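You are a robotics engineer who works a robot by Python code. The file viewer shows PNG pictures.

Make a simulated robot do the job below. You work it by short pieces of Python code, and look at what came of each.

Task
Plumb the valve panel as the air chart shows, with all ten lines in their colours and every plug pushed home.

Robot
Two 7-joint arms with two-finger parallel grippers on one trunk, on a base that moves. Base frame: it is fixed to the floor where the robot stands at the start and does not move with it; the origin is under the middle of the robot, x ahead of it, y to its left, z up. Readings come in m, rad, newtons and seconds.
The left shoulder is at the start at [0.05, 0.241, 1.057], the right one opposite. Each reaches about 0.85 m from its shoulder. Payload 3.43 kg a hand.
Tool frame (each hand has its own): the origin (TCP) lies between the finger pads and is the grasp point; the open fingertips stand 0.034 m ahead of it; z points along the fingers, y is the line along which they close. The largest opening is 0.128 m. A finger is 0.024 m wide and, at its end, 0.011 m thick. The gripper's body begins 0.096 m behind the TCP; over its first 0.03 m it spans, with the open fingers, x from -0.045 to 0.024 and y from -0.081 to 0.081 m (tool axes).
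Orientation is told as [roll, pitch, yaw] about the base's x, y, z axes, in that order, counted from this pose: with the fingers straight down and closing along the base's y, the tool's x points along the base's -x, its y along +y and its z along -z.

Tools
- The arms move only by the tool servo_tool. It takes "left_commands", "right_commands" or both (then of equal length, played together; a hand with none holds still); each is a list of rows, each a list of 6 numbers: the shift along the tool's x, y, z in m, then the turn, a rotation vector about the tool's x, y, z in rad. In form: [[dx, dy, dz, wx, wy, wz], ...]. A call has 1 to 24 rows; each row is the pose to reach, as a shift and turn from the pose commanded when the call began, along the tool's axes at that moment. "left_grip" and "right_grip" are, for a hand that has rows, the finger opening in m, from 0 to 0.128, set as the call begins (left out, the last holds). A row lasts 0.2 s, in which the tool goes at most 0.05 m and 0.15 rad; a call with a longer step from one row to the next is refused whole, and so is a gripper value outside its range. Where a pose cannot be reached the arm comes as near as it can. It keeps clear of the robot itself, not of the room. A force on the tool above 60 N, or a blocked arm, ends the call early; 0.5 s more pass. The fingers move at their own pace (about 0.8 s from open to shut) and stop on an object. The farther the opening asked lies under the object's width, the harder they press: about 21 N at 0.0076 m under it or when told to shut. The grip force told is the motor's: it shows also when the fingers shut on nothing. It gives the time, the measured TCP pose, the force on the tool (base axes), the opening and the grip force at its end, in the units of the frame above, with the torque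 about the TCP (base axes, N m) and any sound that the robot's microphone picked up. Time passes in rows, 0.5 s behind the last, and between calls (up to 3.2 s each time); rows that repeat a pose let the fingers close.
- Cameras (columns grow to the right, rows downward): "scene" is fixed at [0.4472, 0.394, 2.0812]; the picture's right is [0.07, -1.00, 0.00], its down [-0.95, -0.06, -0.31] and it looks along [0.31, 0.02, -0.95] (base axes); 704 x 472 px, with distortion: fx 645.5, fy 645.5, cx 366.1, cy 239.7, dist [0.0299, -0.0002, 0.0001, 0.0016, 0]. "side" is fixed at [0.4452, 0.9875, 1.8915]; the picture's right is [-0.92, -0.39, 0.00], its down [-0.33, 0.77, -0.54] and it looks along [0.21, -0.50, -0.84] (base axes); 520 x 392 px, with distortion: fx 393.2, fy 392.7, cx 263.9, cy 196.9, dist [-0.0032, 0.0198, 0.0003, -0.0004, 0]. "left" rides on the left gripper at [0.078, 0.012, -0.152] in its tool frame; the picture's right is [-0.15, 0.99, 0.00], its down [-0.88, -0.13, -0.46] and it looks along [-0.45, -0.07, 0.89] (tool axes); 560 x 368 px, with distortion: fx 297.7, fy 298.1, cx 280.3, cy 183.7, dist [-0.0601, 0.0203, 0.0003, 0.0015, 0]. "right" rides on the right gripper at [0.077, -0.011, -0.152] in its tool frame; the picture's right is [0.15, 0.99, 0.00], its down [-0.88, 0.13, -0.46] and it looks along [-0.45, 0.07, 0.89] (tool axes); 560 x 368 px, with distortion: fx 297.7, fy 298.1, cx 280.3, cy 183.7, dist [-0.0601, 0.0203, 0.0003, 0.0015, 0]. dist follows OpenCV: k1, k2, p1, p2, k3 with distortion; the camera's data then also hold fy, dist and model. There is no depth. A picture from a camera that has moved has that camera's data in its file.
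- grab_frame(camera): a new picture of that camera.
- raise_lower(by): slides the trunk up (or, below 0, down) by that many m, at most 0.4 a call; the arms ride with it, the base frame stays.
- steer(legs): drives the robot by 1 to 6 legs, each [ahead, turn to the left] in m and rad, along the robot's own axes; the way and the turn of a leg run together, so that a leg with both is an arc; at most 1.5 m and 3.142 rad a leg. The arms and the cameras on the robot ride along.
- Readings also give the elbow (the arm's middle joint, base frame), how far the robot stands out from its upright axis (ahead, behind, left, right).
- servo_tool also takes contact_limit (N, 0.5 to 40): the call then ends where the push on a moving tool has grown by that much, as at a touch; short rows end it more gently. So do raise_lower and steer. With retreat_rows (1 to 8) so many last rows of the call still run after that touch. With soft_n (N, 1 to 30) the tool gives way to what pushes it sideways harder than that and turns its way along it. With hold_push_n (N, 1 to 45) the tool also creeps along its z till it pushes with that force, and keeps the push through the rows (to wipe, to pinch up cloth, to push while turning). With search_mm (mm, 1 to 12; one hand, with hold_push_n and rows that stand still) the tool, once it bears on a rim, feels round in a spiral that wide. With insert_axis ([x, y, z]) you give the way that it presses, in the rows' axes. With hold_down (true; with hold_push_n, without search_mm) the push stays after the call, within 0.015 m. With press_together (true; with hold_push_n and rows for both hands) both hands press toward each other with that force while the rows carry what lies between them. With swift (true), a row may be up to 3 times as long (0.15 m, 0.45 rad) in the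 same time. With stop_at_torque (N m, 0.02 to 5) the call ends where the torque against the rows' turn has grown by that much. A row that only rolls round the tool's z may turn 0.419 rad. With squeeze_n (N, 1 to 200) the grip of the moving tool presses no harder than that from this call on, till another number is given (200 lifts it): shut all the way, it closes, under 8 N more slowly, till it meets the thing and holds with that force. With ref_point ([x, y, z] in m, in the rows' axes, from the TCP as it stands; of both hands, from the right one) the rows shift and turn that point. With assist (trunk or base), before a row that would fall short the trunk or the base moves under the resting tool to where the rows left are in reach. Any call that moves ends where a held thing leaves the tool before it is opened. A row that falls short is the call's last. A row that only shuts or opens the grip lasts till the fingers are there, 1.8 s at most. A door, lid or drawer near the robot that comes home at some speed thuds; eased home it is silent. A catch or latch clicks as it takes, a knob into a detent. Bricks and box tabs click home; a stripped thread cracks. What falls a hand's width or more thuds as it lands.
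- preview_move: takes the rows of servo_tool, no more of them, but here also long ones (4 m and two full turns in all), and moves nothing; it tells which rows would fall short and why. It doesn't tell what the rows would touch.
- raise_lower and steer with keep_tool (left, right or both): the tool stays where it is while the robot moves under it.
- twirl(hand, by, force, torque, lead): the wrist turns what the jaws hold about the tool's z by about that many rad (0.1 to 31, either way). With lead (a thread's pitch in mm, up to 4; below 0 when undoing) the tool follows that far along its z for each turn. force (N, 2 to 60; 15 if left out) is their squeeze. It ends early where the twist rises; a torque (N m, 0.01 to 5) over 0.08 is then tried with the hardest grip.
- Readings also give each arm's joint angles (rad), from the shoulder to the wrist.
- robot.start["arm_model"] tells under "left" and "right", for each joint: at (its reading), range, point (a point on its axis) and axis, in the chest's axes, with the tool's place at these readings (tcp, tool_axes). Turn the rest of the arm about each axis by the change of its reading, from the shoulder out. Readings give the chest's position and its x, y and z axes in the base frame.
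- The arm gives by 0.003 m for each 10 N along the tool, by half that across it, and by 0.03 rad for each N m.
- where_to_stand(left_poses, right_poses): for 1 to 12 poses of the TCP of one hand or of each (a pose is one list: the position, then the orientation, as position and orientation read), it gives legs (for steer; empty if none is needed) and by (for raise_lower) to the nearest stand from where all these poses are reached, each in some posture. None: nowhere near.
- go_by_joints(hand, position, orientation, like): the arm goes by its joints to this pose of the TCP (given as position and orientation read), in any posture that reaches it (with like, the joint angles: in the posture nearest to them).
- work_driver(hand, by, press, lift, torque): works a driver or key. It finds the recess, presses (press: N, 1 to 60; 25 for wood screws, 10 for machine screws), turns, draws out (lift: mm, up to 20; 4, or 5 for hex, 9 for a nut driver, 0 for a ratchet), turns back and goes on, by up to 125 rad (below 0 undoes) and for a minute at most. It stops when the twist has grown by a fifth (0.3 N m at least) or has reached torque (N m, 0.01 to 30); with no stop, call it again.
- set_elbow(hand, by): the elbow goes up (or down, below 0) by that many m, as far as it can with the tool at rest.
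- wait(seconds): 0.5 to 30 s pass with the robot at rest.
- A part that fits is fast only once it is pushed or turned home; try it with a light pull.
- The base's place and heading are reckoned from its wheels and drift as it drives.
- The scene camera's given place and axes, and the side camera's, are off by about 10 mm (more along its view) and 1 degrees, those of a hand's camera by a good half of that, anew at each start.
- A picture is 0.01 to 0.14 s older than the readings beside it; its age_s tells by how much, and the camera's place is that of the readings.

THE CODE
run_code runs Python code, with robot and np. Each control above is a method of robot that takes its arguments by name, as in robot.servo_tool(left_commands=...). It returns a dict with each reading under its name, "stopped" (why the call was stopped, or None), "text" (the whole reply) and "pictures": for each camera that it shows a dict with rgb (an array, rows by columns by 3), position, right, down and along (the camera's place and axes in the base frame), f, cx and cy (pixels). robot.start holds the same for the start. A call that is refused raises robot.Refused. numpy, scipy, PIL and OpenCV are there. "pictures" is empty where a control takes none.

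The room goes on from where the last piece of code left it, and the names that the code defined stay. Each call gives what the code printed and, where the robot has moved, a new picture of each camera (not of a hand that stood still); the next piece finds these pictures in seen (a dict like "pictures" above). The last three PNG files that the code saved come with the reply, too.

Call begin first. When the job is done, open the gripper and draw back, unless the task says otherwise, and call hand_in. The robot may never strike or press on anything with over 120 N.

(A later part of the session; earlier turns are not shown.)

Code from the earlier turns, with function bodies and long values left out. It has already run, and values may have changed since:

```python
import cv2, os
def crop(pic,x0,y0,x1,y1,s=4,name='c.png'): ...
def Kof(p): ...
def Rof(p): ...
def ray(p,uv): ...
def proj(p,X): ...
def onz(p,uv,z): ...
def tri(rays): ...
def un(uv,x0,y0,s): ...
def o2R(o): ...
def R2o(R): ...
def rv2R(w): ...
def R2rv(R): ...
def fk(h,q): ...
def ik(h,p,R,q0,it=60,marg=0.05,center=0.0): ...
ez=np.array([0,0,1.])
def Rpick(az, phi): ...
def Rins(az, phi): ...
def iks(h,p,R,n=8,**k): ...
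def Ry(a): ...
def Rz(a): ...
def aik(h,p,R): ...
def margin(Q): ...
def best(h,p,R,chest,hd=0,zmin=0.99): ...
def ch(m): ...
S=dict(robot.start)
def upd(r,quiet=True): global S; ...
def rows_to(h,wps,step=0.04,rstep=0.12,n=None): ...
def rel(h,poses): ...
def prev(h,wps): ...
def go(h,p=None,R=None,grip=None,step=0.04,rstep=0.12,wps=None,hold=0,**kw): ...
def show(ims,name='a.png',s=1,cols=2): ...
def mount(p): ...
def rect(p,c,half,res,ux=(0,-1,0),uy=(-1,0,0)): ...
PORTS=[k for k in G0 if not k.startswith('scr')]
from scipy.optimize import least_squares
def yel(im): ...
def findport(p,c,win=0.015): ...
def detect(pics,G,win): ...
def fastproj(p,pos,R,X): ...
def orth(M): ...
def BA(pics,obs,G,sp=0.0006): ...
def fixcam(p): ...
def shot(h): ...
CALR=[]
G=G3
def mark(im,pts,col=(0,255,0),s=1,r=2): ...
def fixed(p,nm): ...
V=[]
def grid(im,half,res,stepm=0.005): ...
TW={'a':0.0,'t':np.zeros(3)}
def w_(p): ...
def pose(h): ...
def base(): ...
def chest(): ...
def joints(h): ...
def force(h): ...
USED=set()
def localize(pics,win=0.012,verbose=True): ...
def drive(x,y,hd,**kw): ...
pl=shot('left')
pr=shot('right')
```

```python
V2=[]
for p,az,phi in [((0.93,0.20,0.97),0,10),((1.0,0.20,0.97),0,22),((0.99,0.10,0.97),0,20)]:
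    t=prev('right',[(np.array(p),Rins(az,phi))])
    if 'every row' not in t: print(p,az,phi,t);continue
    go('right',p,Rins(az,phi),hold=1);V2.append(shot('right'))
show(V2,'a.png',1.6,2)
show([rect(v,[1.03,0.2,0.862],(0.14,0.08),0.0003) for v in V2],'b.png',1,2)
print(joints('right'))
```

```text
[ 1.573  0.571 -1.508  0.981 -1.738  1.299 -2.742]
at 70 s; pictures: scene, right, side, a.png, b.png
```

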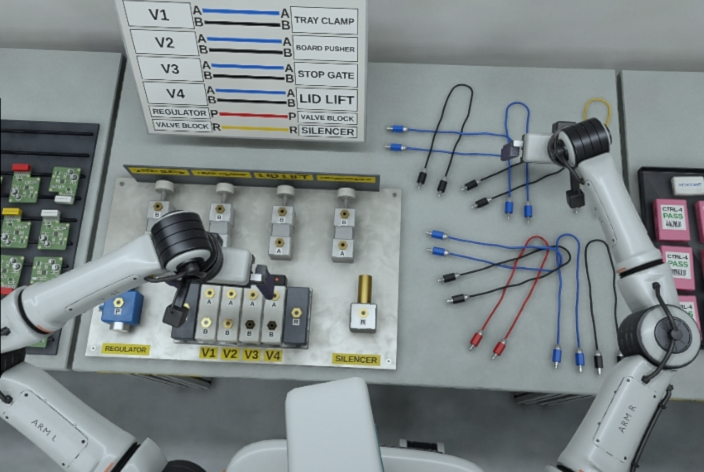

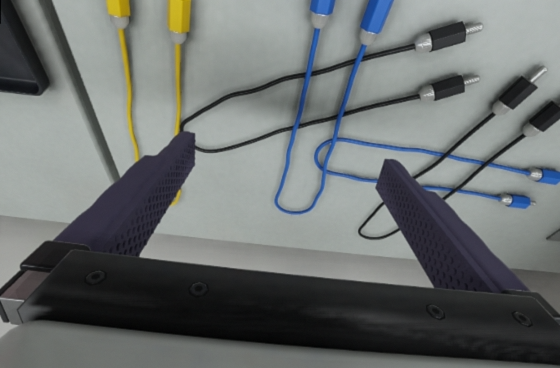

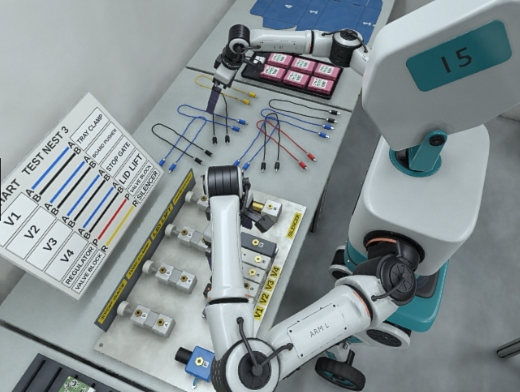

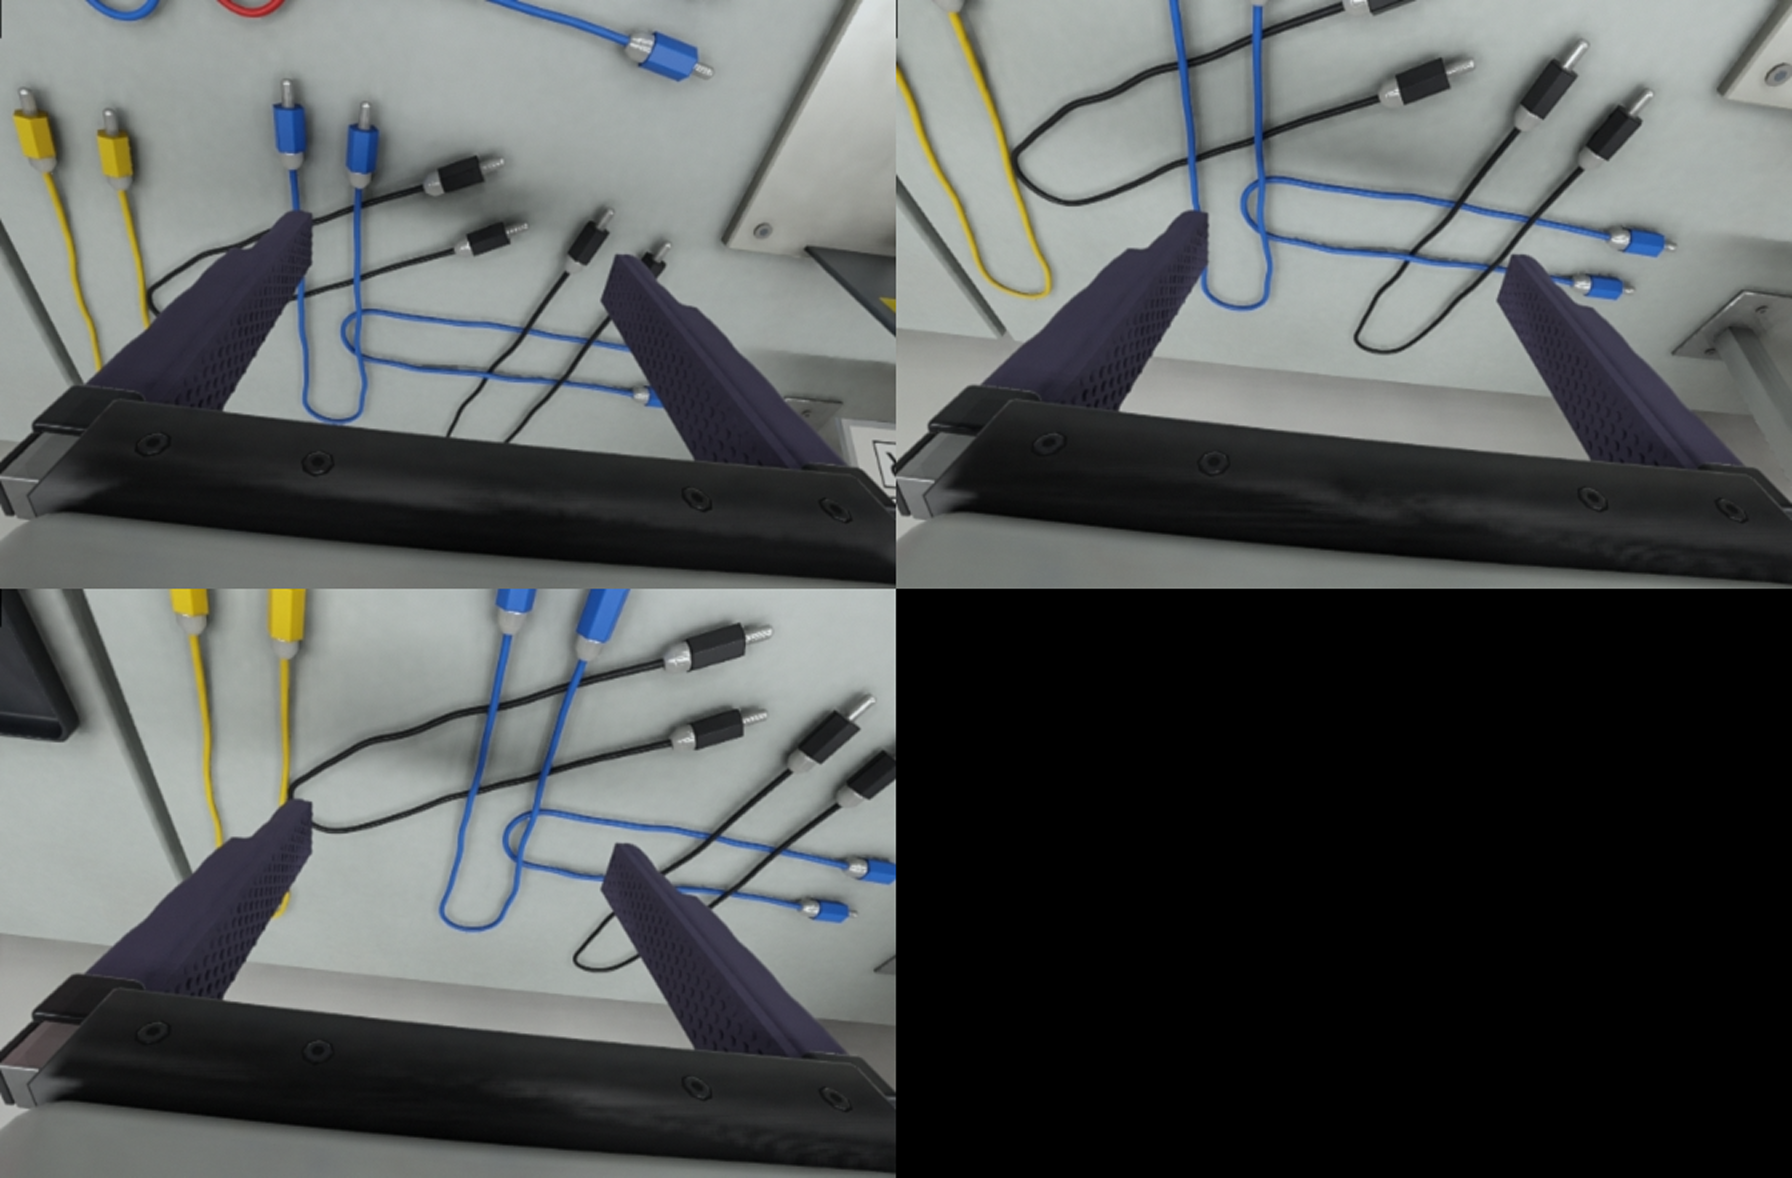

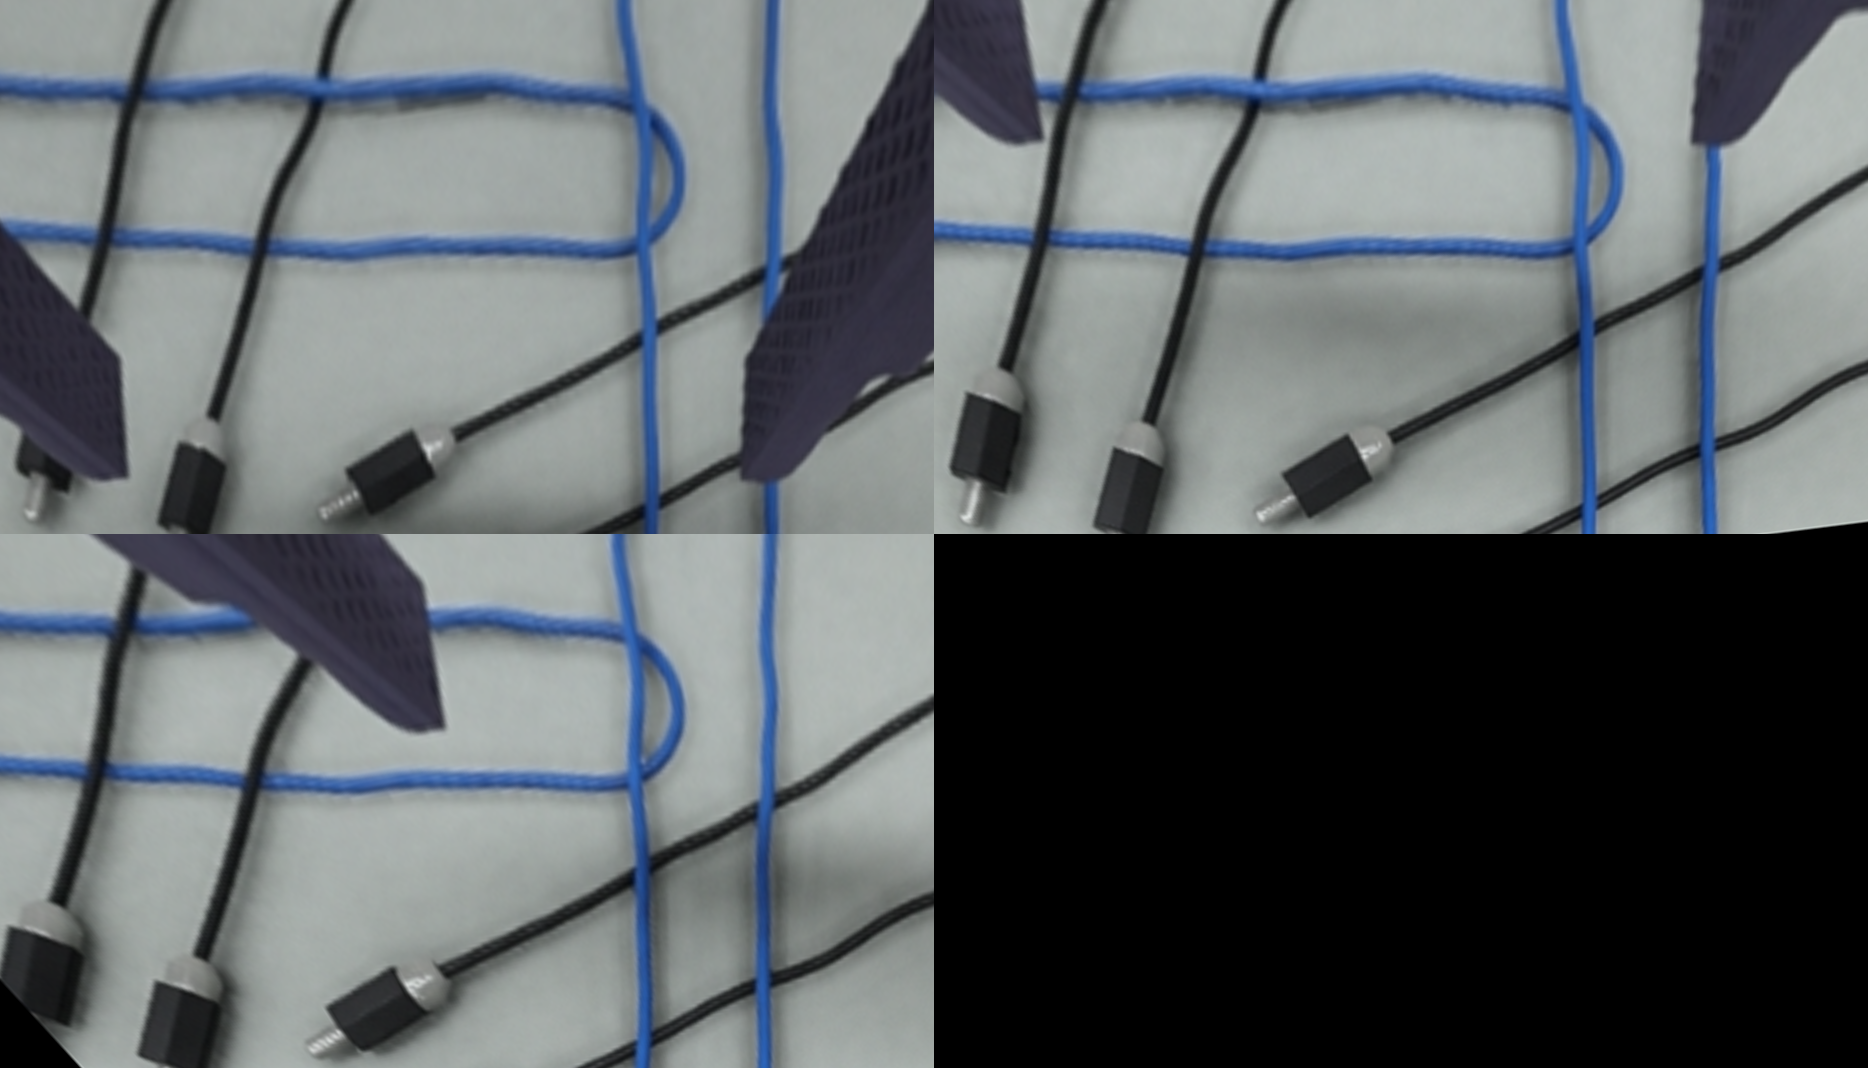

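```python
def cmask(im,col):
    f=im.astype('f4');R,Gc,B=f[...,0],f[...,1],f[...,2];L=f.mean(2)
    if col=='blue': return np.clip(((B-R)/(B+R+20)-0.06)/0.36,0,1)*np.clip((B-55)/20,0,1)
    if col=='red': return np.clip(((R-Gc)/(R+Gc+20)-0.04)/0.36,0,1)
    if col=='yellow': return np.clip(((R-B)/(R+B+20)-0.06)/0.45,0,1)
    if col=='black': return np.clip((135-L)/75,0,1)*(1-np.clip((B-Gc-7)/6,0,1))
HR,HL=0.0075,0.011
def hexv(c,a,u,r=None,l=None,roll=0):
    r=r or HR;l=l or HL;v=np.cross(u,a);t=np.arange(6)*np.pi/3+roll
    ring=r*(np.cos(t)[:,None]*v+np.sin(t)[:,None]*u)
    return np.vstack([c+l*a+ring,c-l*a+ring])
def sdf(uv,pts):
    hl=uv[cv2.convexHull(uv.astype('f4'),returnPoints=False)[:,0]];e=np.roll(hl,-1,0)-hl;n=np.stack([e[:,1],-e[:,0]],1);n/=np.linalg.norm(n,axis=1)[:,None]+1e-9
    if ((hl.mean(0)-hl[0])@n[0])>0:n=-n
    return ((pts[:,None,:]-hl)*n).sum(2).max(1)
def pj(p,X): return fastproj(p,p['position'],Rof(p),np.atleast_2d(X))
def band(p,Vx,col,w):
    uv=pj(p,Vx);H,W=p['rgb'].shape[:2];lo=np.maximum(uv.min(0)-w-1,0).astype(int);hi=np.minimum(uv.max(0)+w+2,[W,H]).astype(int)
    if (hi<=lo).any(): return np.zeros((0,2)),np.zeros(0)
    pts=np.stack(np.meshgrid(np.arange(lo[0],hi[0]),np.arange(lo[1],hi[1])),-1).reshape(-1,2);pts=pts[sdf(uv,pts)<w]
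    return pts.astype(float),cmask(p['rgb'][lo[1]:hi[1],lo[0]:hi[0]],col)[pts[:,1]-lo[1],pts[:,0]-lo[0]]
def fitV(pics,col,model,x0,scale,ws=(10,5,3),prior=None):
    x=np.array(x0,float);scale=np.array(scale,float)
    for w in ws:
        B=[band(p,model(x),col,w) for p in pics];bl=max(1.6,w*0.8 if w>3 else 0)
        def f(y):
            Vx=model(y*scale);r=[np.clip(0.5-sdf(pj(p,Vx),b[0])/bl,0,1)-b[1] for p,b in zip(pics,B)]
            if prior is not None: r.append((y*scale-x0)/prior)
            return np.concatenate(r)
        s=least_squares(f,x/scale,diff_step=None,jac=lambda y:np.stack([(f(y+0.05*e)-f(y-0.05*e))/0.1 for e in np.eye(len(y))],1),max_nfev=25);x=s.x*scale
    return x,np.sqrt((s.fun**2).mean())
def adir(az): return np.array([np.cos(np.radians(az)),np.sin(np.radians(az)),0])
ZP=0.8665
def fitplug(pics,col,xy,az,**k):
    if isinstance(pics,dict):pics=[pics]
    x,e=fitV(pics,col,lambda x:hexv(np.array([x[0],x[1],ZP]),adir(x[2]),ez),[xy[0],xy[1],az],[.001,.001,2],**k);return x,e
def overlay(p,c,a,u=ez,half=45,s=5,extra=None,roll=0):
    uv=pj(p,hexv(c,a,u,roll=roll));m=np.round(pj(p,c)[0]).astype(int)
    pad=cv2.copyMakeBorder(p['rgb'],300,300,300,300,cv2.BORDER_CONSTANT)
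    im=cv2.resize(pad[m[1]+300-half:m[1]+300+half,m[0]+300-half:m[0]+300+half],None,fx=s,fy=s,interpolation=cv2.INTER_CUBIC)
    T=lambda q:np.round((q-(m-half)+.5)*s-.5).astype(np.int32)
    cv2.polylines(im,[cv2.convexHull(T(uv))],True,(0,255,0),1,cv2.LINE_AA)
    cv2.circle(im,tuple(int(v) for v in T(pj(p,c+a*0.023))[0]),3,(255,0,255),-1)
    if extra is not None:
        for q in T(pj(p,extra)): cv2.circle(im,tuple(int(v) for v in q),3,(0,255,255),-1)
    return im
ims=[]
for pics,col,xy,az in [(V[:3]+[CALR[4],pr],'black',(0.730,0.241),105),([V2[0],V[2],V[3]],'blue',(0.918,0.105),180),([V2[0],V[3]],'yellow',(0.94,0.01),178),([V[0],pr,CALR[0]],'red',(0.654,0.2066),152)]:
    x,e=fitV(pics,col,lambda x:hexv(np.array([x[0],x[1],x[3]]),adir(x[2]),ez,x[4],x[5]),[xy[0],xy[1],az,ZP,HR,HL],[.001,.001,2,.001,.001,.001]);print(col,x,e)
    ims+=[overlay(p,np.array([x[0],x[1],x[3]]),adir(x[2]),half=35) for p in pics[:2]]
show(ims,'a.png',1,4)
```

```text
black [  0.7293   0.2419 105.7953   0.866    0.0079   0.0105] 0.29168480116272233
blue [  0.9178   0.1085 180.6045   0.8643   0.008    0.0097] 0.2208791385614254
yellow [  0.9445   0.0098 172.8895   0.8636   0.0081   0.0096] 0.20707043390387067
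red [  0.6542   0.2059 150.1865   0.8673   0.0078   0.0105] 0.1518470197595511
at 70 s; pictures: a.png
```

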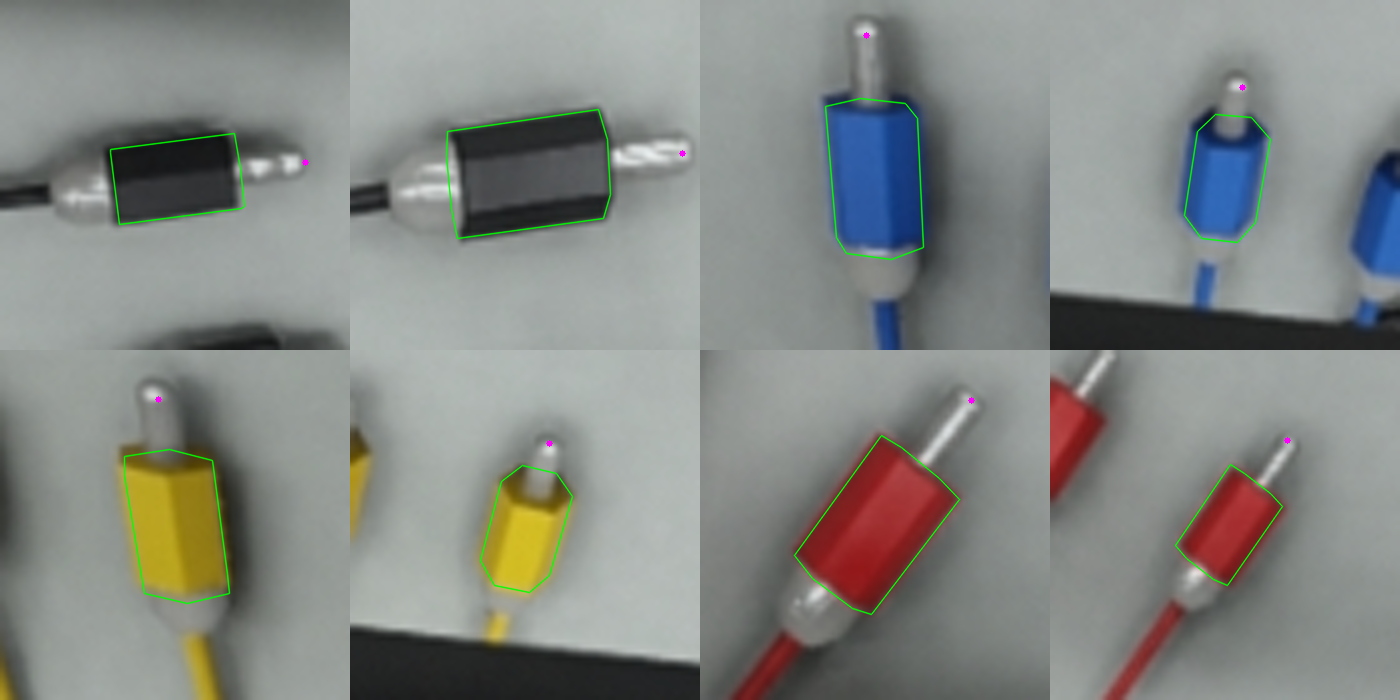

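```python
def band(p,Vx,col,w):
    uv=pj(p,Vx);H,W=p['rgb'].shape[:2];lo=np.maximum(uv.min(0)-w-1,0).astype(int);hi=np.minimum(uv.max(0)+w+2,[W,H]).astype(int)
    if (hi<=lo).any(): return np.zeros((0,2)),np.zeros(0)
    pts=np.stack(np.meshgrid(np.arange(lo[0],hi[0]),np.arange(lo[1],hi[1])),-1).reshape(-1,2);pts=pts[sdf(uv,pts)<w]
    if w<=3 and len(pts):
        c=Vx.mean(0);a=Vx[0]-Vx[6];a/=np.linalg.norm(a);u=np.cross(a,Vx[0]-Vx[:6].mean(0));u/=np.linalg.norm(u)
        t=(p['position']-c)@a
        if t>0.02: pts=pts[sdf(pj(p,hexv(c+0.017*a,a,u,0.0036,0.006)),pts)>0.5]
        elif t<-0.02: pts=pts[sdf(pj(p,hexv(c-0.015*a,a,u,0.006,0.004)),pts)>0.5]
    return pts.astype(float),cmask(p['rgb'][lo[1]:hi[1],lo[0]:hi[0]],col)[pts[:,1]-lo[1],pts[:,0]-lo[0]]
HR,HL=0.0078,0.0107
go('right',[0.66,0.29,0.97],Rpick(90,90),grip=0.03)
go('right',[0.66,0.29,0.905],hold=1);print(pose('right')[0],force('right'))
for i in range(3):
    r=go('right',pose('right')[0]-[0,0,0.006],step=0.0008,contact_limit=3);print(pose('right')[0],force('right'))
    if r['stopped']:break
print(r['text'])
r=upd(robot.wait(seconds=1));print(pose('right')[0],force('right'))
go('right',pose('right')[0]+[0,0,0.05]);print(pose('right')[0],force('right'))
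```

```text
[0.6604 0.2908 0.9064] [0.6016 0.4981 0.2   ]
[0.6608 0.2903 0.8988] [-0.6013 -0.3981 -0.1   ]
STOPPED: stopped in row 8 (right hand): the force on the tool changed by as much as was asked; the commanded pose now lies on the row's line, as far along as the tool got
[0.6619 0.2912 0.8941] [-0.0019 -0.6     0.1   ]
time_s: 78.5
left_position: [0.6815, 0.6388, 1.0798]
left_orientation: [0.003, -0.003, -0.02]
left_wrist_force: [-0.2, 0.1, -0.2]
left_ft_torque: [0.0, 0.02, 0.01]
left_gripper_width: 0.1278
left_grip_force: 0.1
left_joint angles: [2.032, 1.014, -1.62, 2.065, -1.194, 1.756, -2.065]
left_elbow: [0.5328, 0.8914, 1.2529]
right_position: [0.6634, 0.2917, 0.8941]
right_orientation: [-0.004, -0.003, -1.569]
right_wrist_force: [0.0, -0.6, 0.1]
right_ft_torque: [-0.01, -0.04, -0.01]
right_gripper_width: 0.03
right_grip_force: 0.0
right_joint angles: [1.456, 0.6, -1.602, 2.103, -1.698, 1.541, -0.084]
right_elbow: [0.6196, -0.0048, 1.1443]
right joints allow a turn about the tool's z of: [3.142, -2.793]
trunk travel left (down, up): [-0.346, 0.055]
robot x, y, heading: [0.3105, 0.3984, -0.015]
stands out: [0.42, 0.28, 0.555, 0.457]
chest position: [0.3102, 0.3998, 1.1742]
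chest axes: [[0.9999, -0.0158, 0.0001], [0.0158, 0.9999, 0.0], [-0.0001, 0.0, 1.0]]
stopped in row 8 (right hand): the force on the tool changed by as much as was asked; the commanded pose now lies on the row's line, as far along as the tool got
[0.6619 0.2912 0.8941] [0.4006 0.1987 0.    ]
[0.6598 0.2913 0.9431] [-0.0016 -0.5     0.6   ]
at 80 s; pictures: scene, right, side
```

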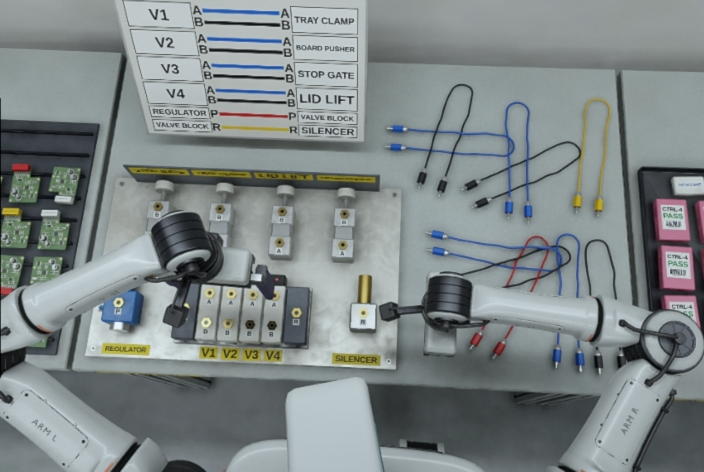

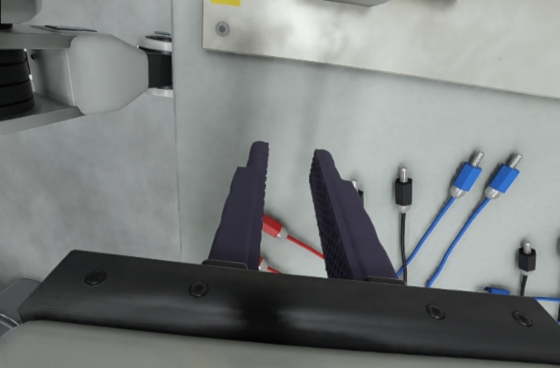

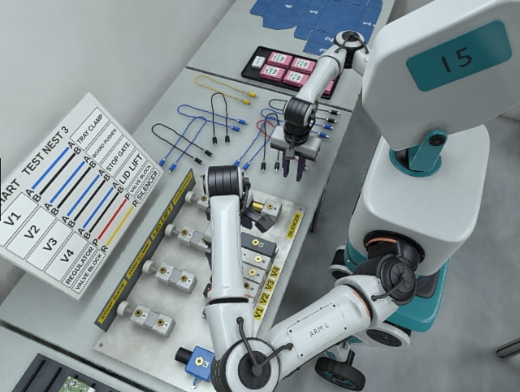

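```python
ZT=0.860;ZP=ZT+0.0068
def goto(h,p,R=None,tol=0.0012,**k):
    r=go(h,p,R,**k)
    if r.get('stopped'): return r
    p1,R1=pose(h)
    if np.linalg.norm(p1-p)>tol or (R is not None and np.linalg.norm(R2rv(R1.T@R))>0.008): r=go(h,p,R)
    return r
def grip(h,w,n=2,**k):
    return upd(robot.servo_tool(**{h+'_commands':[[0.]*6]*n,h+'_grip':float(w)},**k))
def tcp_for(c,az,R,clear,s=None):
    "TCP for a plug lying at c; s = place of the lowest finger corner along the plug (default: contact centred)"
    a=adir(az);ks=[R@np.array([x,0,0.034]) for x in(-.012,.012)];k=min(ks,key=lambda v:v[2]);z=ZT+clear-k[2]
    if s is None:
        g=np.array([[x,0,zz] for x in np.linspace(-.012,.012,49) for zz in np.linspace(0.0,0.034,69)])@R.T
        g=g[np.abs(g[:,2]+z-ZP)<0.0006];off=g.mean(0)
    else: off=k-s*a
    return np.array([c[0]-off[0],c[1]-off[1],z])
HELD={}
def via_yaw(h,p,R,turn=None):
    "way points with the yaw taken in the sense of turn (+1/-1)"
    p0,R0_=pose(h);f=lambda R:np.degrees(np.arctan2(R[1,1],R[0,1]))
    d=(f(R)-f(R0_)+180)%360-180
    if turn and d*turn<0:d+=360*turn
    Rl=Rz(np.radians(-d))@R;w=R2rv(R0_.T@Rl);n=max(1,int(np.ceil(abs(d)/20)))
    return [(p0+(np.array(p)-p0)*i/n,Rz(np.radians(d*i/n))@R0_@rv2R(w*i/n)) for i in range(1,n+1)]
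def autoturn(h,R):
    p0,R0_=pose(h);f=lambda R:np.degrees(np.arctan2(R[1,1],R[0,1]));d=(f(R)-f(R0_)+180)%360-180
    sg=-1 if h=='right' else 1;q7=joints(h)[6]
    qa=q7+sg*np.radians(d);qb=q7+sg*np.radians(d-360*np.sign(d))
    if abs(qa)<2.9 or abs(qa)<abs(qb): return None
    return -int(np.sign(d))
def mv(h,p,R,turn='auto',check=True,**k):
    if turn=='auto':turn=autoturn(h,R)
    w=via_yaw(h,p,R,turn)
    if check:
        t=prev(h,w)
        if 'every row' not in t: raise RuntimeError(t)
    return go(h,wps=w,**k)
def hover(h,col,xy,az,R,dz=0.035,w=0.028,s=None):
    p=tcp_for(xy,az,R,dz,s);p0=pose(h)[0]
    if np.linalg.norm((p-p0)[:2])>0.06: mv(h,p+[0,0,0.04],R,grip=w);go(h,p,R,hold=1)
    else: mv(h,p,R,grip=w,hold=1)
    pic=shot(h);x,e=fitplug(pic,col,xy,az);print('plug',x,'rms',round(e,2),'moved mm',np.round((x[:2]-np.array(xy[:2]))*1000,1))
    return x,pic
x,pic=hover('right','blue',(0.921,0.144),180,Rpick(0,80))
show([overlay(pic,np.r_[x[:2],ZP],adir(x[2]))],'a.png');print(joints('right'))
```

```text
code23:16: RuntimeWarning: Mean of empty slice.
  g=g[np.abs(g[:,2]+z-ZP)<0.0006];off=g.mean(0)
numpy/_core/_methods.py:136: RuntimeWarning: invalid value encountered in divide
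  ret = um.true_divide(
Traceback (most recent call last):
  File "code23", line 43, in hover
    else: mv(h,p,R,grip=w,hold=1)
          ~~^^^^^^^^^^^^^^^^^^^^^
  File "code23", line 37, in mv
    t=prev(h,w)
  File "code8", line 15, in prev
    r=robot.preview_move(**{h+'_commands':rel(h,rows_to(h,wps,0.15,0.4))[:24]});return r['text']
                                                ~~~~~~~^^^^^^^^^^^^^^^^
  File "code8", line 7, in rows_to
    k=n or max(1,int(np.ceil(max(np.linalg.norm(pb-pa)/step,np.linalg.norm(w)/rstep))))
                 ~~~^^^^^^^^^^^^^^^^^^^^^^^^^^^^^^^^^^^^^^^^^^^^^^^^^^^^^^^^^^^^^^^^^^
ValueError: cannot convert float NaN to integer
at 80 s; pictures: none, as the robot has not moved
```

```python
def hover(h,col,xy,az,R,dz=0.03,w=0.028,s=None,turn='auto'):
    p=tcp_for(xy,az,R,0.002,s)+[0,0,dz];p0=pose(h)[0]
    if np.linalg.norm((p-p0)[:2])>0.06: mv(h,p+[0,0,0.04],R,turn,grip=w);go(h,p,R,hold=1)
    else: mv(h,p,R,turn,grip=w,hold=1)
    pic=shot(h);x,e=fitplug(pic,col,xy,az);print('plug',x,'rms',round(e,2),'moved mm',np.round((x[:2]-np.array(xy[:2]))*1000,1))
    return x,pic
x,pic=hover('right','blue',(0.921,0.144),180,Rpick(0,80))
show([overlay(pic,np.r_[x[:2],ZP],adir(x[2]))],'a.png');print(joints('right'))
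```

```text
plug [  0.9205   0.1441 176.9435] rms 0.06 moved mm [-0.5  0.1]
[ 1.496  0.618 -1.499  1.241 -1.744  1.433  0.609]
at 85 s; pictures: scene, right, side, a.png
```

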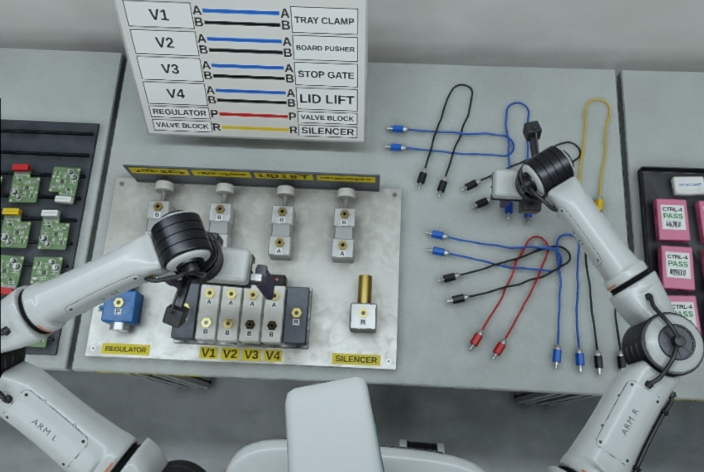

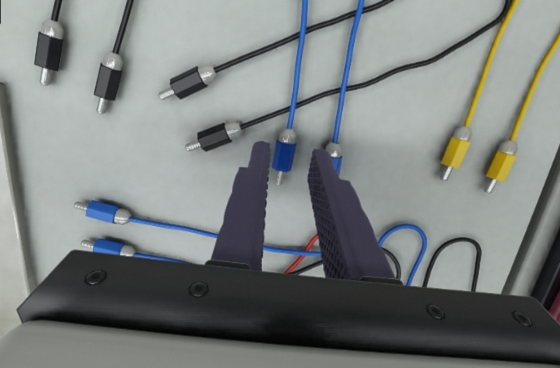

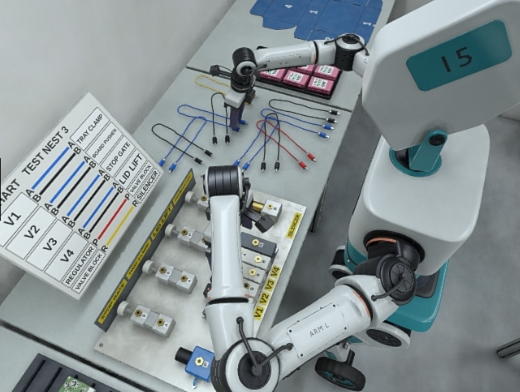

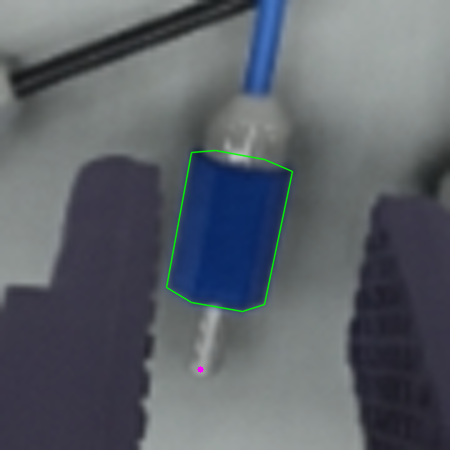

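```python
def take(h,col,x,R,s=None,touch=False,clear=0.002):
    c=np.r_[x[:2],ZP];az=x[2];p=tcp_for(c,az,R,0.0008 if touch else clear,s)
    goto(h,p+[0,0,0.006],R,step=0.02,tol=0.0009)
    if touch:
        r=go(h,p-[0,0,0.0035],R,step=0.0009,contact_limit=2.5)
        print('touch dz mm',round((pose(h)[0][2]-p[2])*1000,1),force(h))
        if r['stopped']: upd(robot.servo_tool(**{h+'_commands':[list(map(float,np.r_[pose(h)[1].T@[0,0,0.0005],0,0,0]))]}))
    else: go(h,p,R,step=0.003)
    grip(h,0.0,3);p1,R1=pose(h)
    c=c.copy();ct=R1.T@(c-p1);ct[1]=0;at=R1.T@adir(az);at[1]=0;at/=np.linalg.norm(at)
    HELD[h]=dict(c=ct,a=at,col=col);print('grip',S[h+'_gripper_width'],S[h+'_grip_force'],'c',ct,'a',at,'F',force(h))
R=Rpick(x[2]-180,80)
take('right','blue',x,R)
p1=shot('right')
go('right',pose('right')[0]+[0,0,0.06],step=0.02);p2=shot('right')
def ov_held(p,h=None):
    H=HELD[h or p['hand']];a=p['tR']@H['a'];return overlay(p,p['tp']+p['tR']@H['c'],a,np.cross(a,p['tR'][:,1]))
show([ov_held(p1),ov_held(p2)],'a.png');print(S['right_gripper_width'])
```

```text
grip 0.0146 21.0 c [-0.0007  0.      0.0322] a [-0.9852  0.     -0.1712] F [ 0.2013  0.3994 -0.2   ]
0.0146
at 90 s; pictures: scene, right, side, a.png
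```

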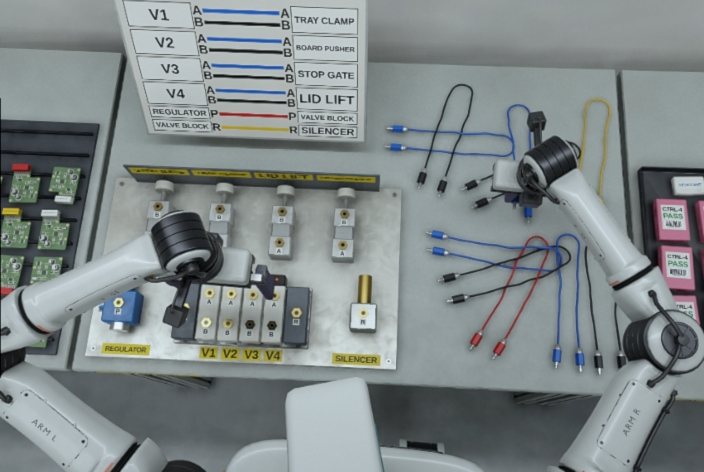

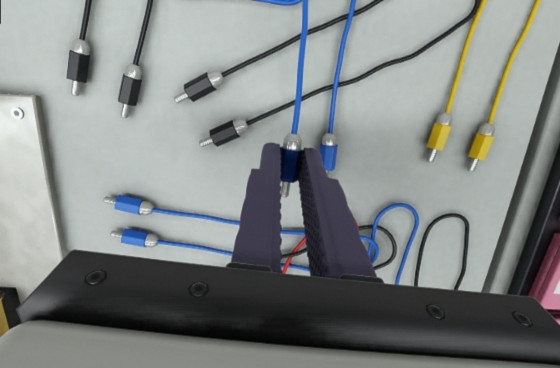

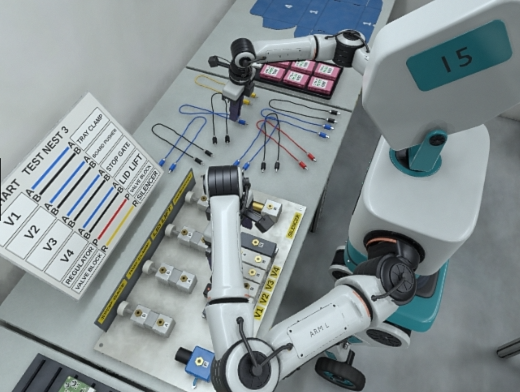

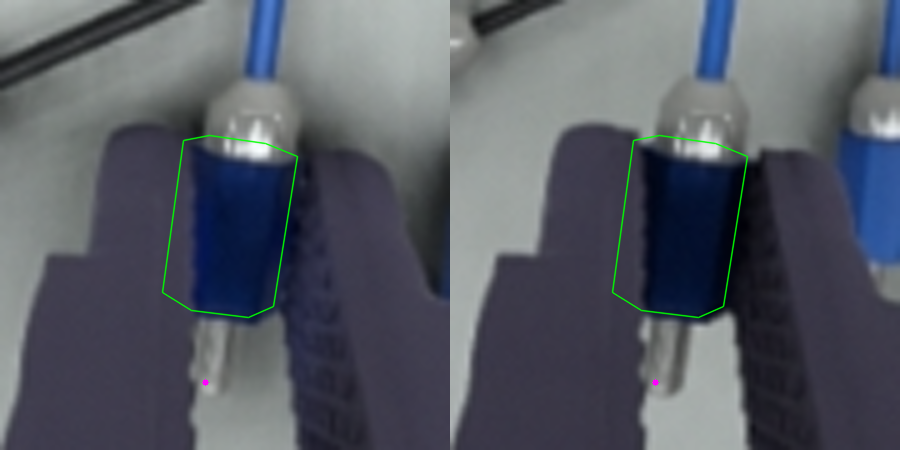

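```python
for hd in (0,-10,-20):
    for xy in [(0.66,0.11),(0.62,0.255),(0.70,0.17)]:
        print(hd,xy,''.join(ch(best('left',tcp_for(xy,az,Rpick(az,32),0.001,-0.0035),Rpick(az,32),chest(),hd,1.0)[0]) for az in range(-140,-30,10)),
          'R:',''.join(ch(best('right',tcp_for((0.918,0.108),az,Rpick(az,32),0.001,-0.0035),Rpick(az,32),chest(),hd,1.0)[0]) for az in range(30,140,10)))
```

```text
0 (0.66, 0.11) .0234443321 R: 799850.....
0 (0.62, 0.255) 56775432222 R: 799850.....
0 (0.7, 0.17) .1345665543 R: 799850.....
-10 (0.66, 0.11) 13556665432 R: 99850......
-10 (0.62, 0.255) 78754321112 R: 99850......
-10 (0.7, 0.17) 35678765554 R: 99850......
-20 (0.66, 0.11) 56787654543 R: 9850.......
-20 (0.62, 0.255) 86542100001 R: 9850.......
-20 (0.7, 0.17) 68986543334 R: 9850.......
at 90 s; pictures: none, as the robot has not moved
```

```python
def held_world(h):
    p,R=pose(h);return p+R@HELD[h]['c'],R@HELD[h]['a']
def place(h,xy,az,turn='auto',zc=0.05,w=0.026,lift=0.05):
    c,a=held_world(h);p,R=pose(h);an=adir(az)
    R1=Rz(np.radians(az)-np.arctan2(a[1],a[0]))@R;a1=R1@HELD[h]['a'];R1=rv2R(np.cross(a1,an))@R1
    y=R1[:,1];R1=rv2R(an*(-y[2])*np.sign(np.cross(an,y)[2]))@R1
    t=np.r_[xy[:2],ZP+0.0004]-R1@HELD[h]['c']
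    mv(h,t+[0,0,zc],R1,turn,step=0.03)
    goto(h,t+[0,0,0.006],R1,step=0.02);go(h,t,R1,step=0.003);print('placed F',force(h))
    grip(h,w,2);HELD.pop(h)
    if lift: go(h,t+[0,0,lift],R1,step=0.02)
place('right',(0.66,0.105),-108)
pic=shot('right');x,e=fitplug(pic,'blue',(0.66,0.105),-108);print(x,e,joints('right'))
show([overlay(pic,np.r_[x[:2],ZP],adir(x[2]))],'a.png')
go('right',[0.88,0.05,1.02])
```

```text
placed F [-0.0987  0.4003  0.4   ]
[   0.6617    0.105  -135.3937] 0.10402068301420142 [ 1.431  1.37  -1.401  2.218 -1.504  1.464 -0.436]
at 98 s; pictures: scene, right, side, a.png
```

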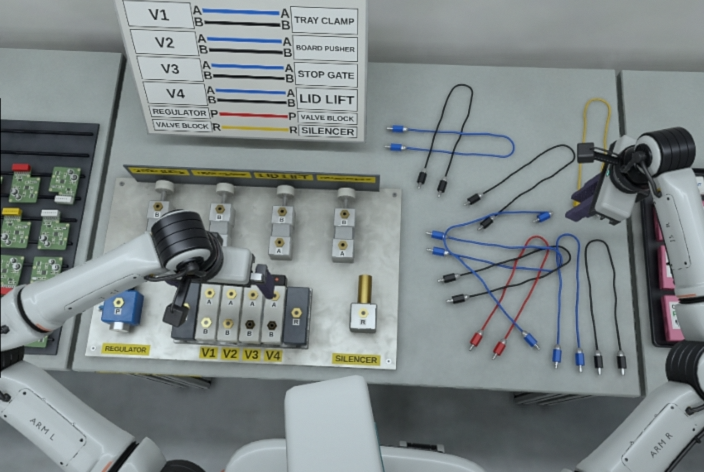

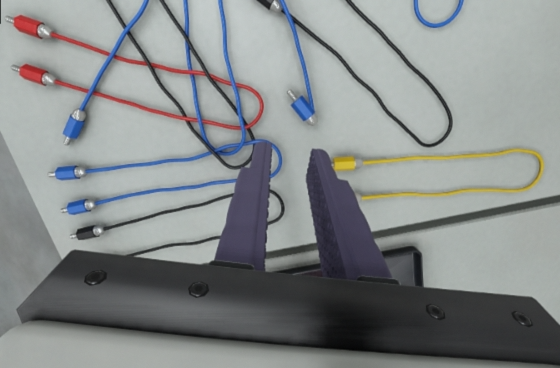

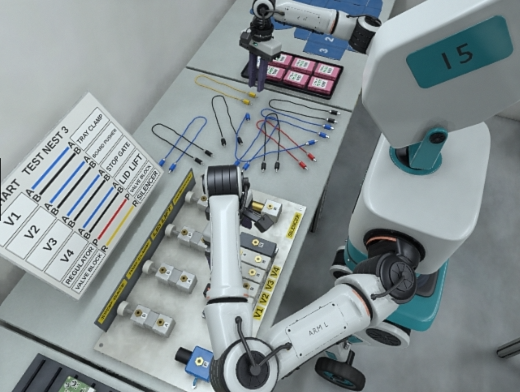

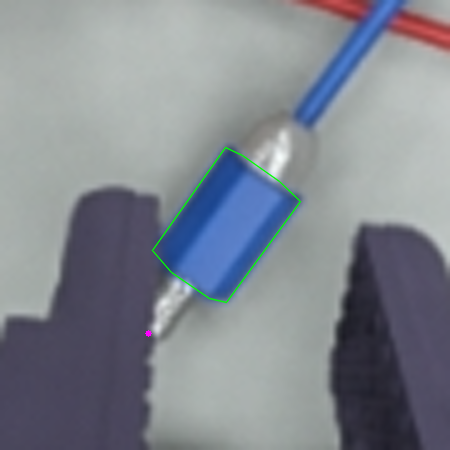

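```python
pr=shot('right');sc_=fixed(shot('scene'),'scene');sd_=fixed(shot('side'),'side')
crop(pr,220,0,380,160,6,'a.png')
show([rect(sc_,[0.85,0.17,0.864],(0.25,0.28),0.0006),rect(sd_,[0.85,0.17,0.864],(0.25,0.28),0.0006)],'b.png')
```

```text
at 98 s; pictures: a.png, b.png
```

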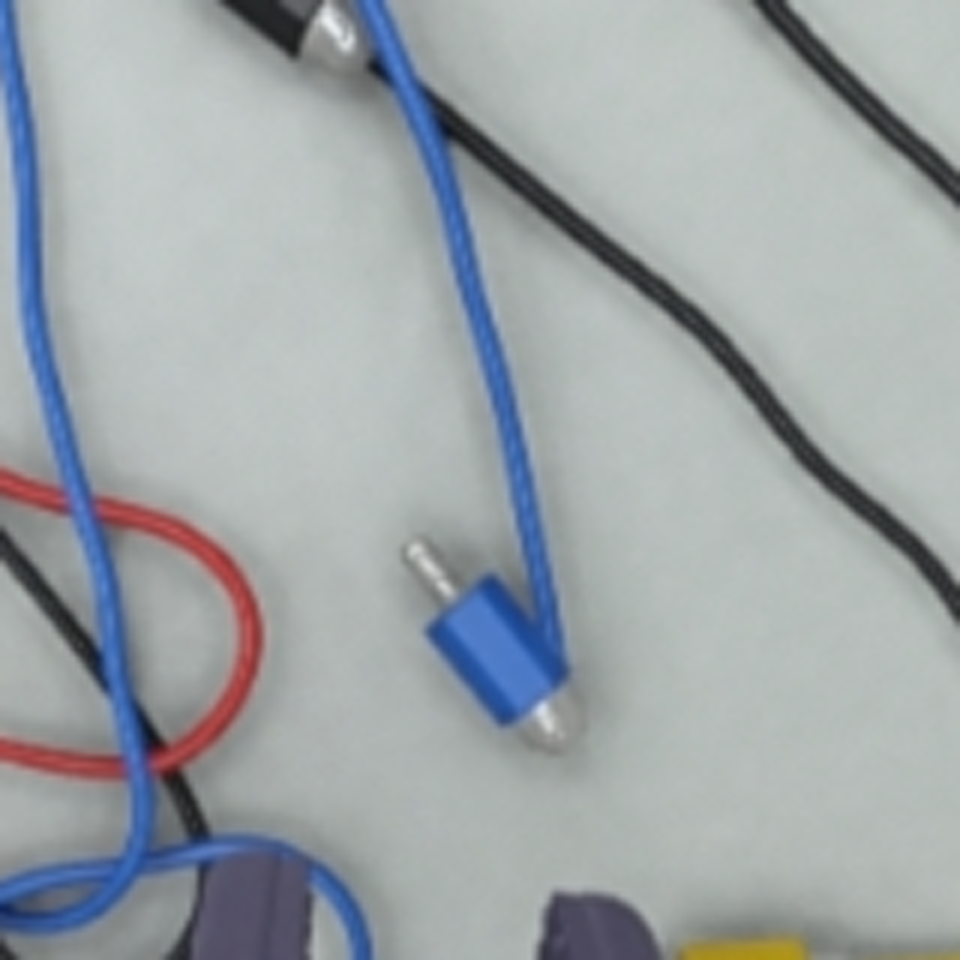

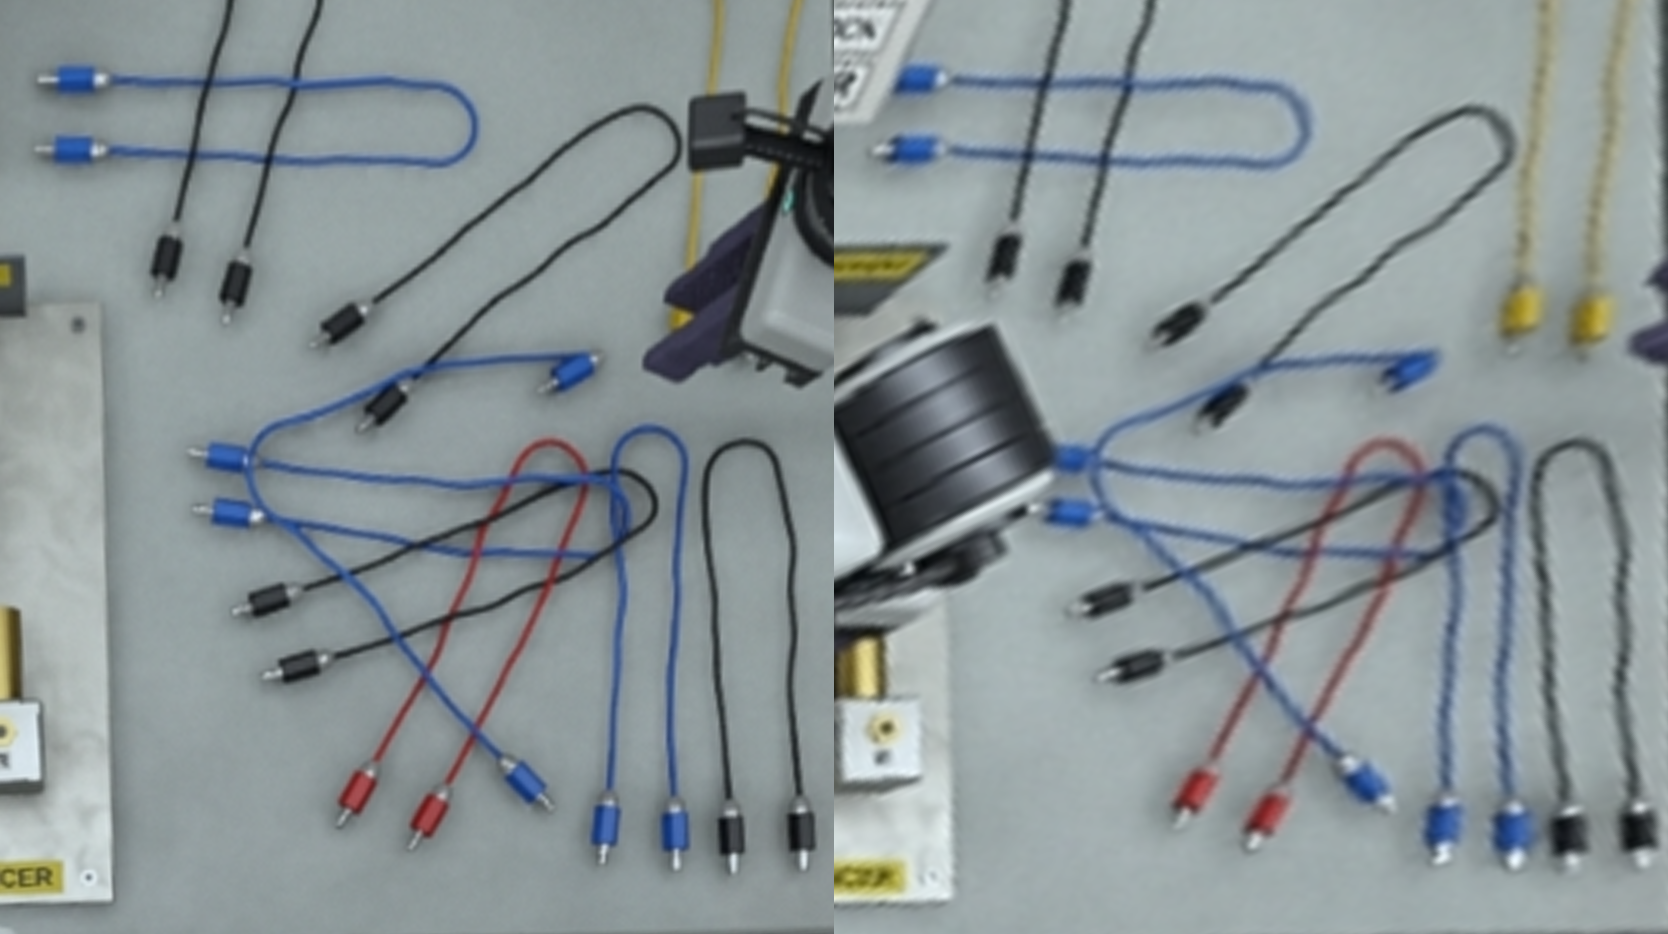

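```python
mv('right',[0.70,-0.15,1.12],Rins(0,10))
drive(*base()[:2],-13)
localize([shot('left')])
PHI=32;SOFF=-0.0035
R=Rpick(-135,PHI)
mv('left',[0.70,0.25,1.05],Rpick(-120,55),grip=0.03)
xl,pic=hover('left','blue',(0.6617,0.105),-135,R,s=SOFF,w=0.03)
show([overlay(pic,np.r_[xl[:2],ZP],adir(xl[2]))],'a.png');print(joints('left'),S['left_elbow'])
```

```text
Traceback (most recent call last):
  File "code29", line 2, in <module>
    mv('right',[0.70,-0.15,1.12],Rins(0,10))
    ~~^^^^^^^^^^^^^^^^^^^^^^^^^^^^^^^^^^^^^^
  File "code23", line 38, in mv
    if 'every row' not in t: raise RuntimeError(t)
                             ^^^^^^^^^^^^^^^^^^^^^
RuntimeError: right hand would fall short: row 6 (row 6: joint 7 at its end (1 is at the shoulder); short by 0.008 m and 0.052 rad; another posture of the arm reaches the last pose; with assist the robot looks for a place from which the rows are in reach)
at 98 s; pictures: scene, side
```

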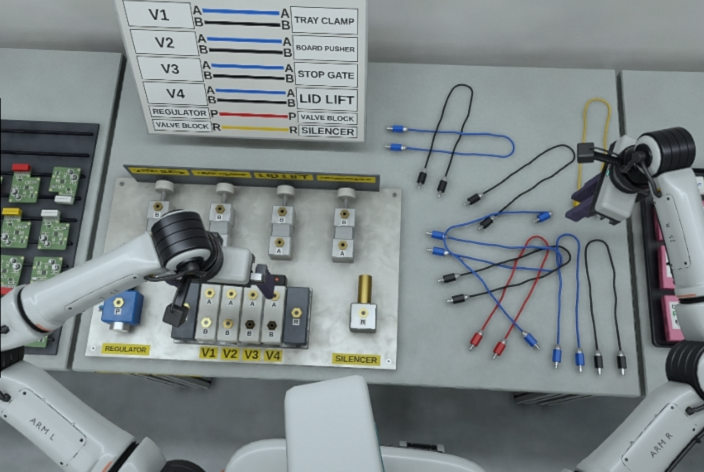

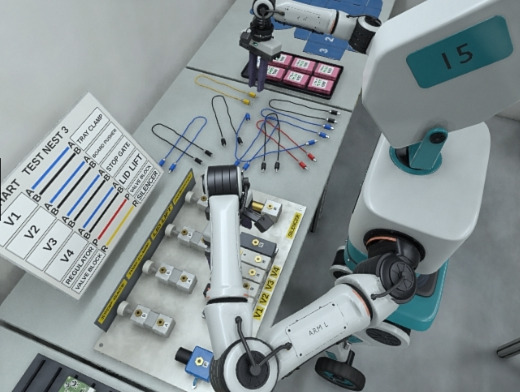

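```python
def mv(h,p,R,turn='auto',check=True,**k):
    w=via_yaw(h,p,R,None if turn=='auto' else turn)
    if check:
        t=prev(h,w)
        if 'every row' not in t and turn=='auto' and 'joint 7' in t:
            p0,R0_=pose(h);f=lambda R:np.degrees(np.arctan2(R[1,1],R[0,1]));d=(f(R)-f(R0_)+180)%360-180
            if abs(d)>60 and h not in HELD: w=via_yaw(h,p,R,-int(np.sign(d)));t=prev(h,w)
        if 'every row' not in t: raise RuntimeError(t)
    return go(h,wps=w,**k)
mv('right',[0.74,-0.12,1.12],Rins(-70,0))
drive(*base()[:2],-13)
localize([shot('left')])
PHI=32;SOFF=-0.0035
R=Rpick(-135,PHI)
mv('left',[0.70,0.25,1.05],Rpick(-120,55),grip=0.03)
xl,pic=hover('left','blue',(0.6617,0.105),-135,R,s=SOFF,w=0.03)
show([overlay(pic,np.r_[xl[:2],ZP],adir(xl[2]))],'a.png');print(joints('left'),S['left_elbow'])
```

```text
base [  0.3093   0.4045 -12.7322]
localize ['C1B', 'C1A', 'C2A', 'C3B', 'C3A', 'C4A', 'V1A', 'V2A', 'V3A', 'V4A', 'V2B', 'V3B', 'V4B', 'R', 'SilR'] corr [-0.0012  0.0005 -0.0041] res mm 0.73 base [  0.3081   0.405  -12.9648]
OFF left 0.0033 0.006
plug [   0.6584    0.1049 -134.5452] rms 0.12 moved mm [-3.3 -0.1]
[ 1.276 -0.017 -1.534  0.939 -0.808  1.148 -1.478] [0.698, 0.5327, 1.0901]
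at 107 s; pictures: scene, right, left, side, a.png
```

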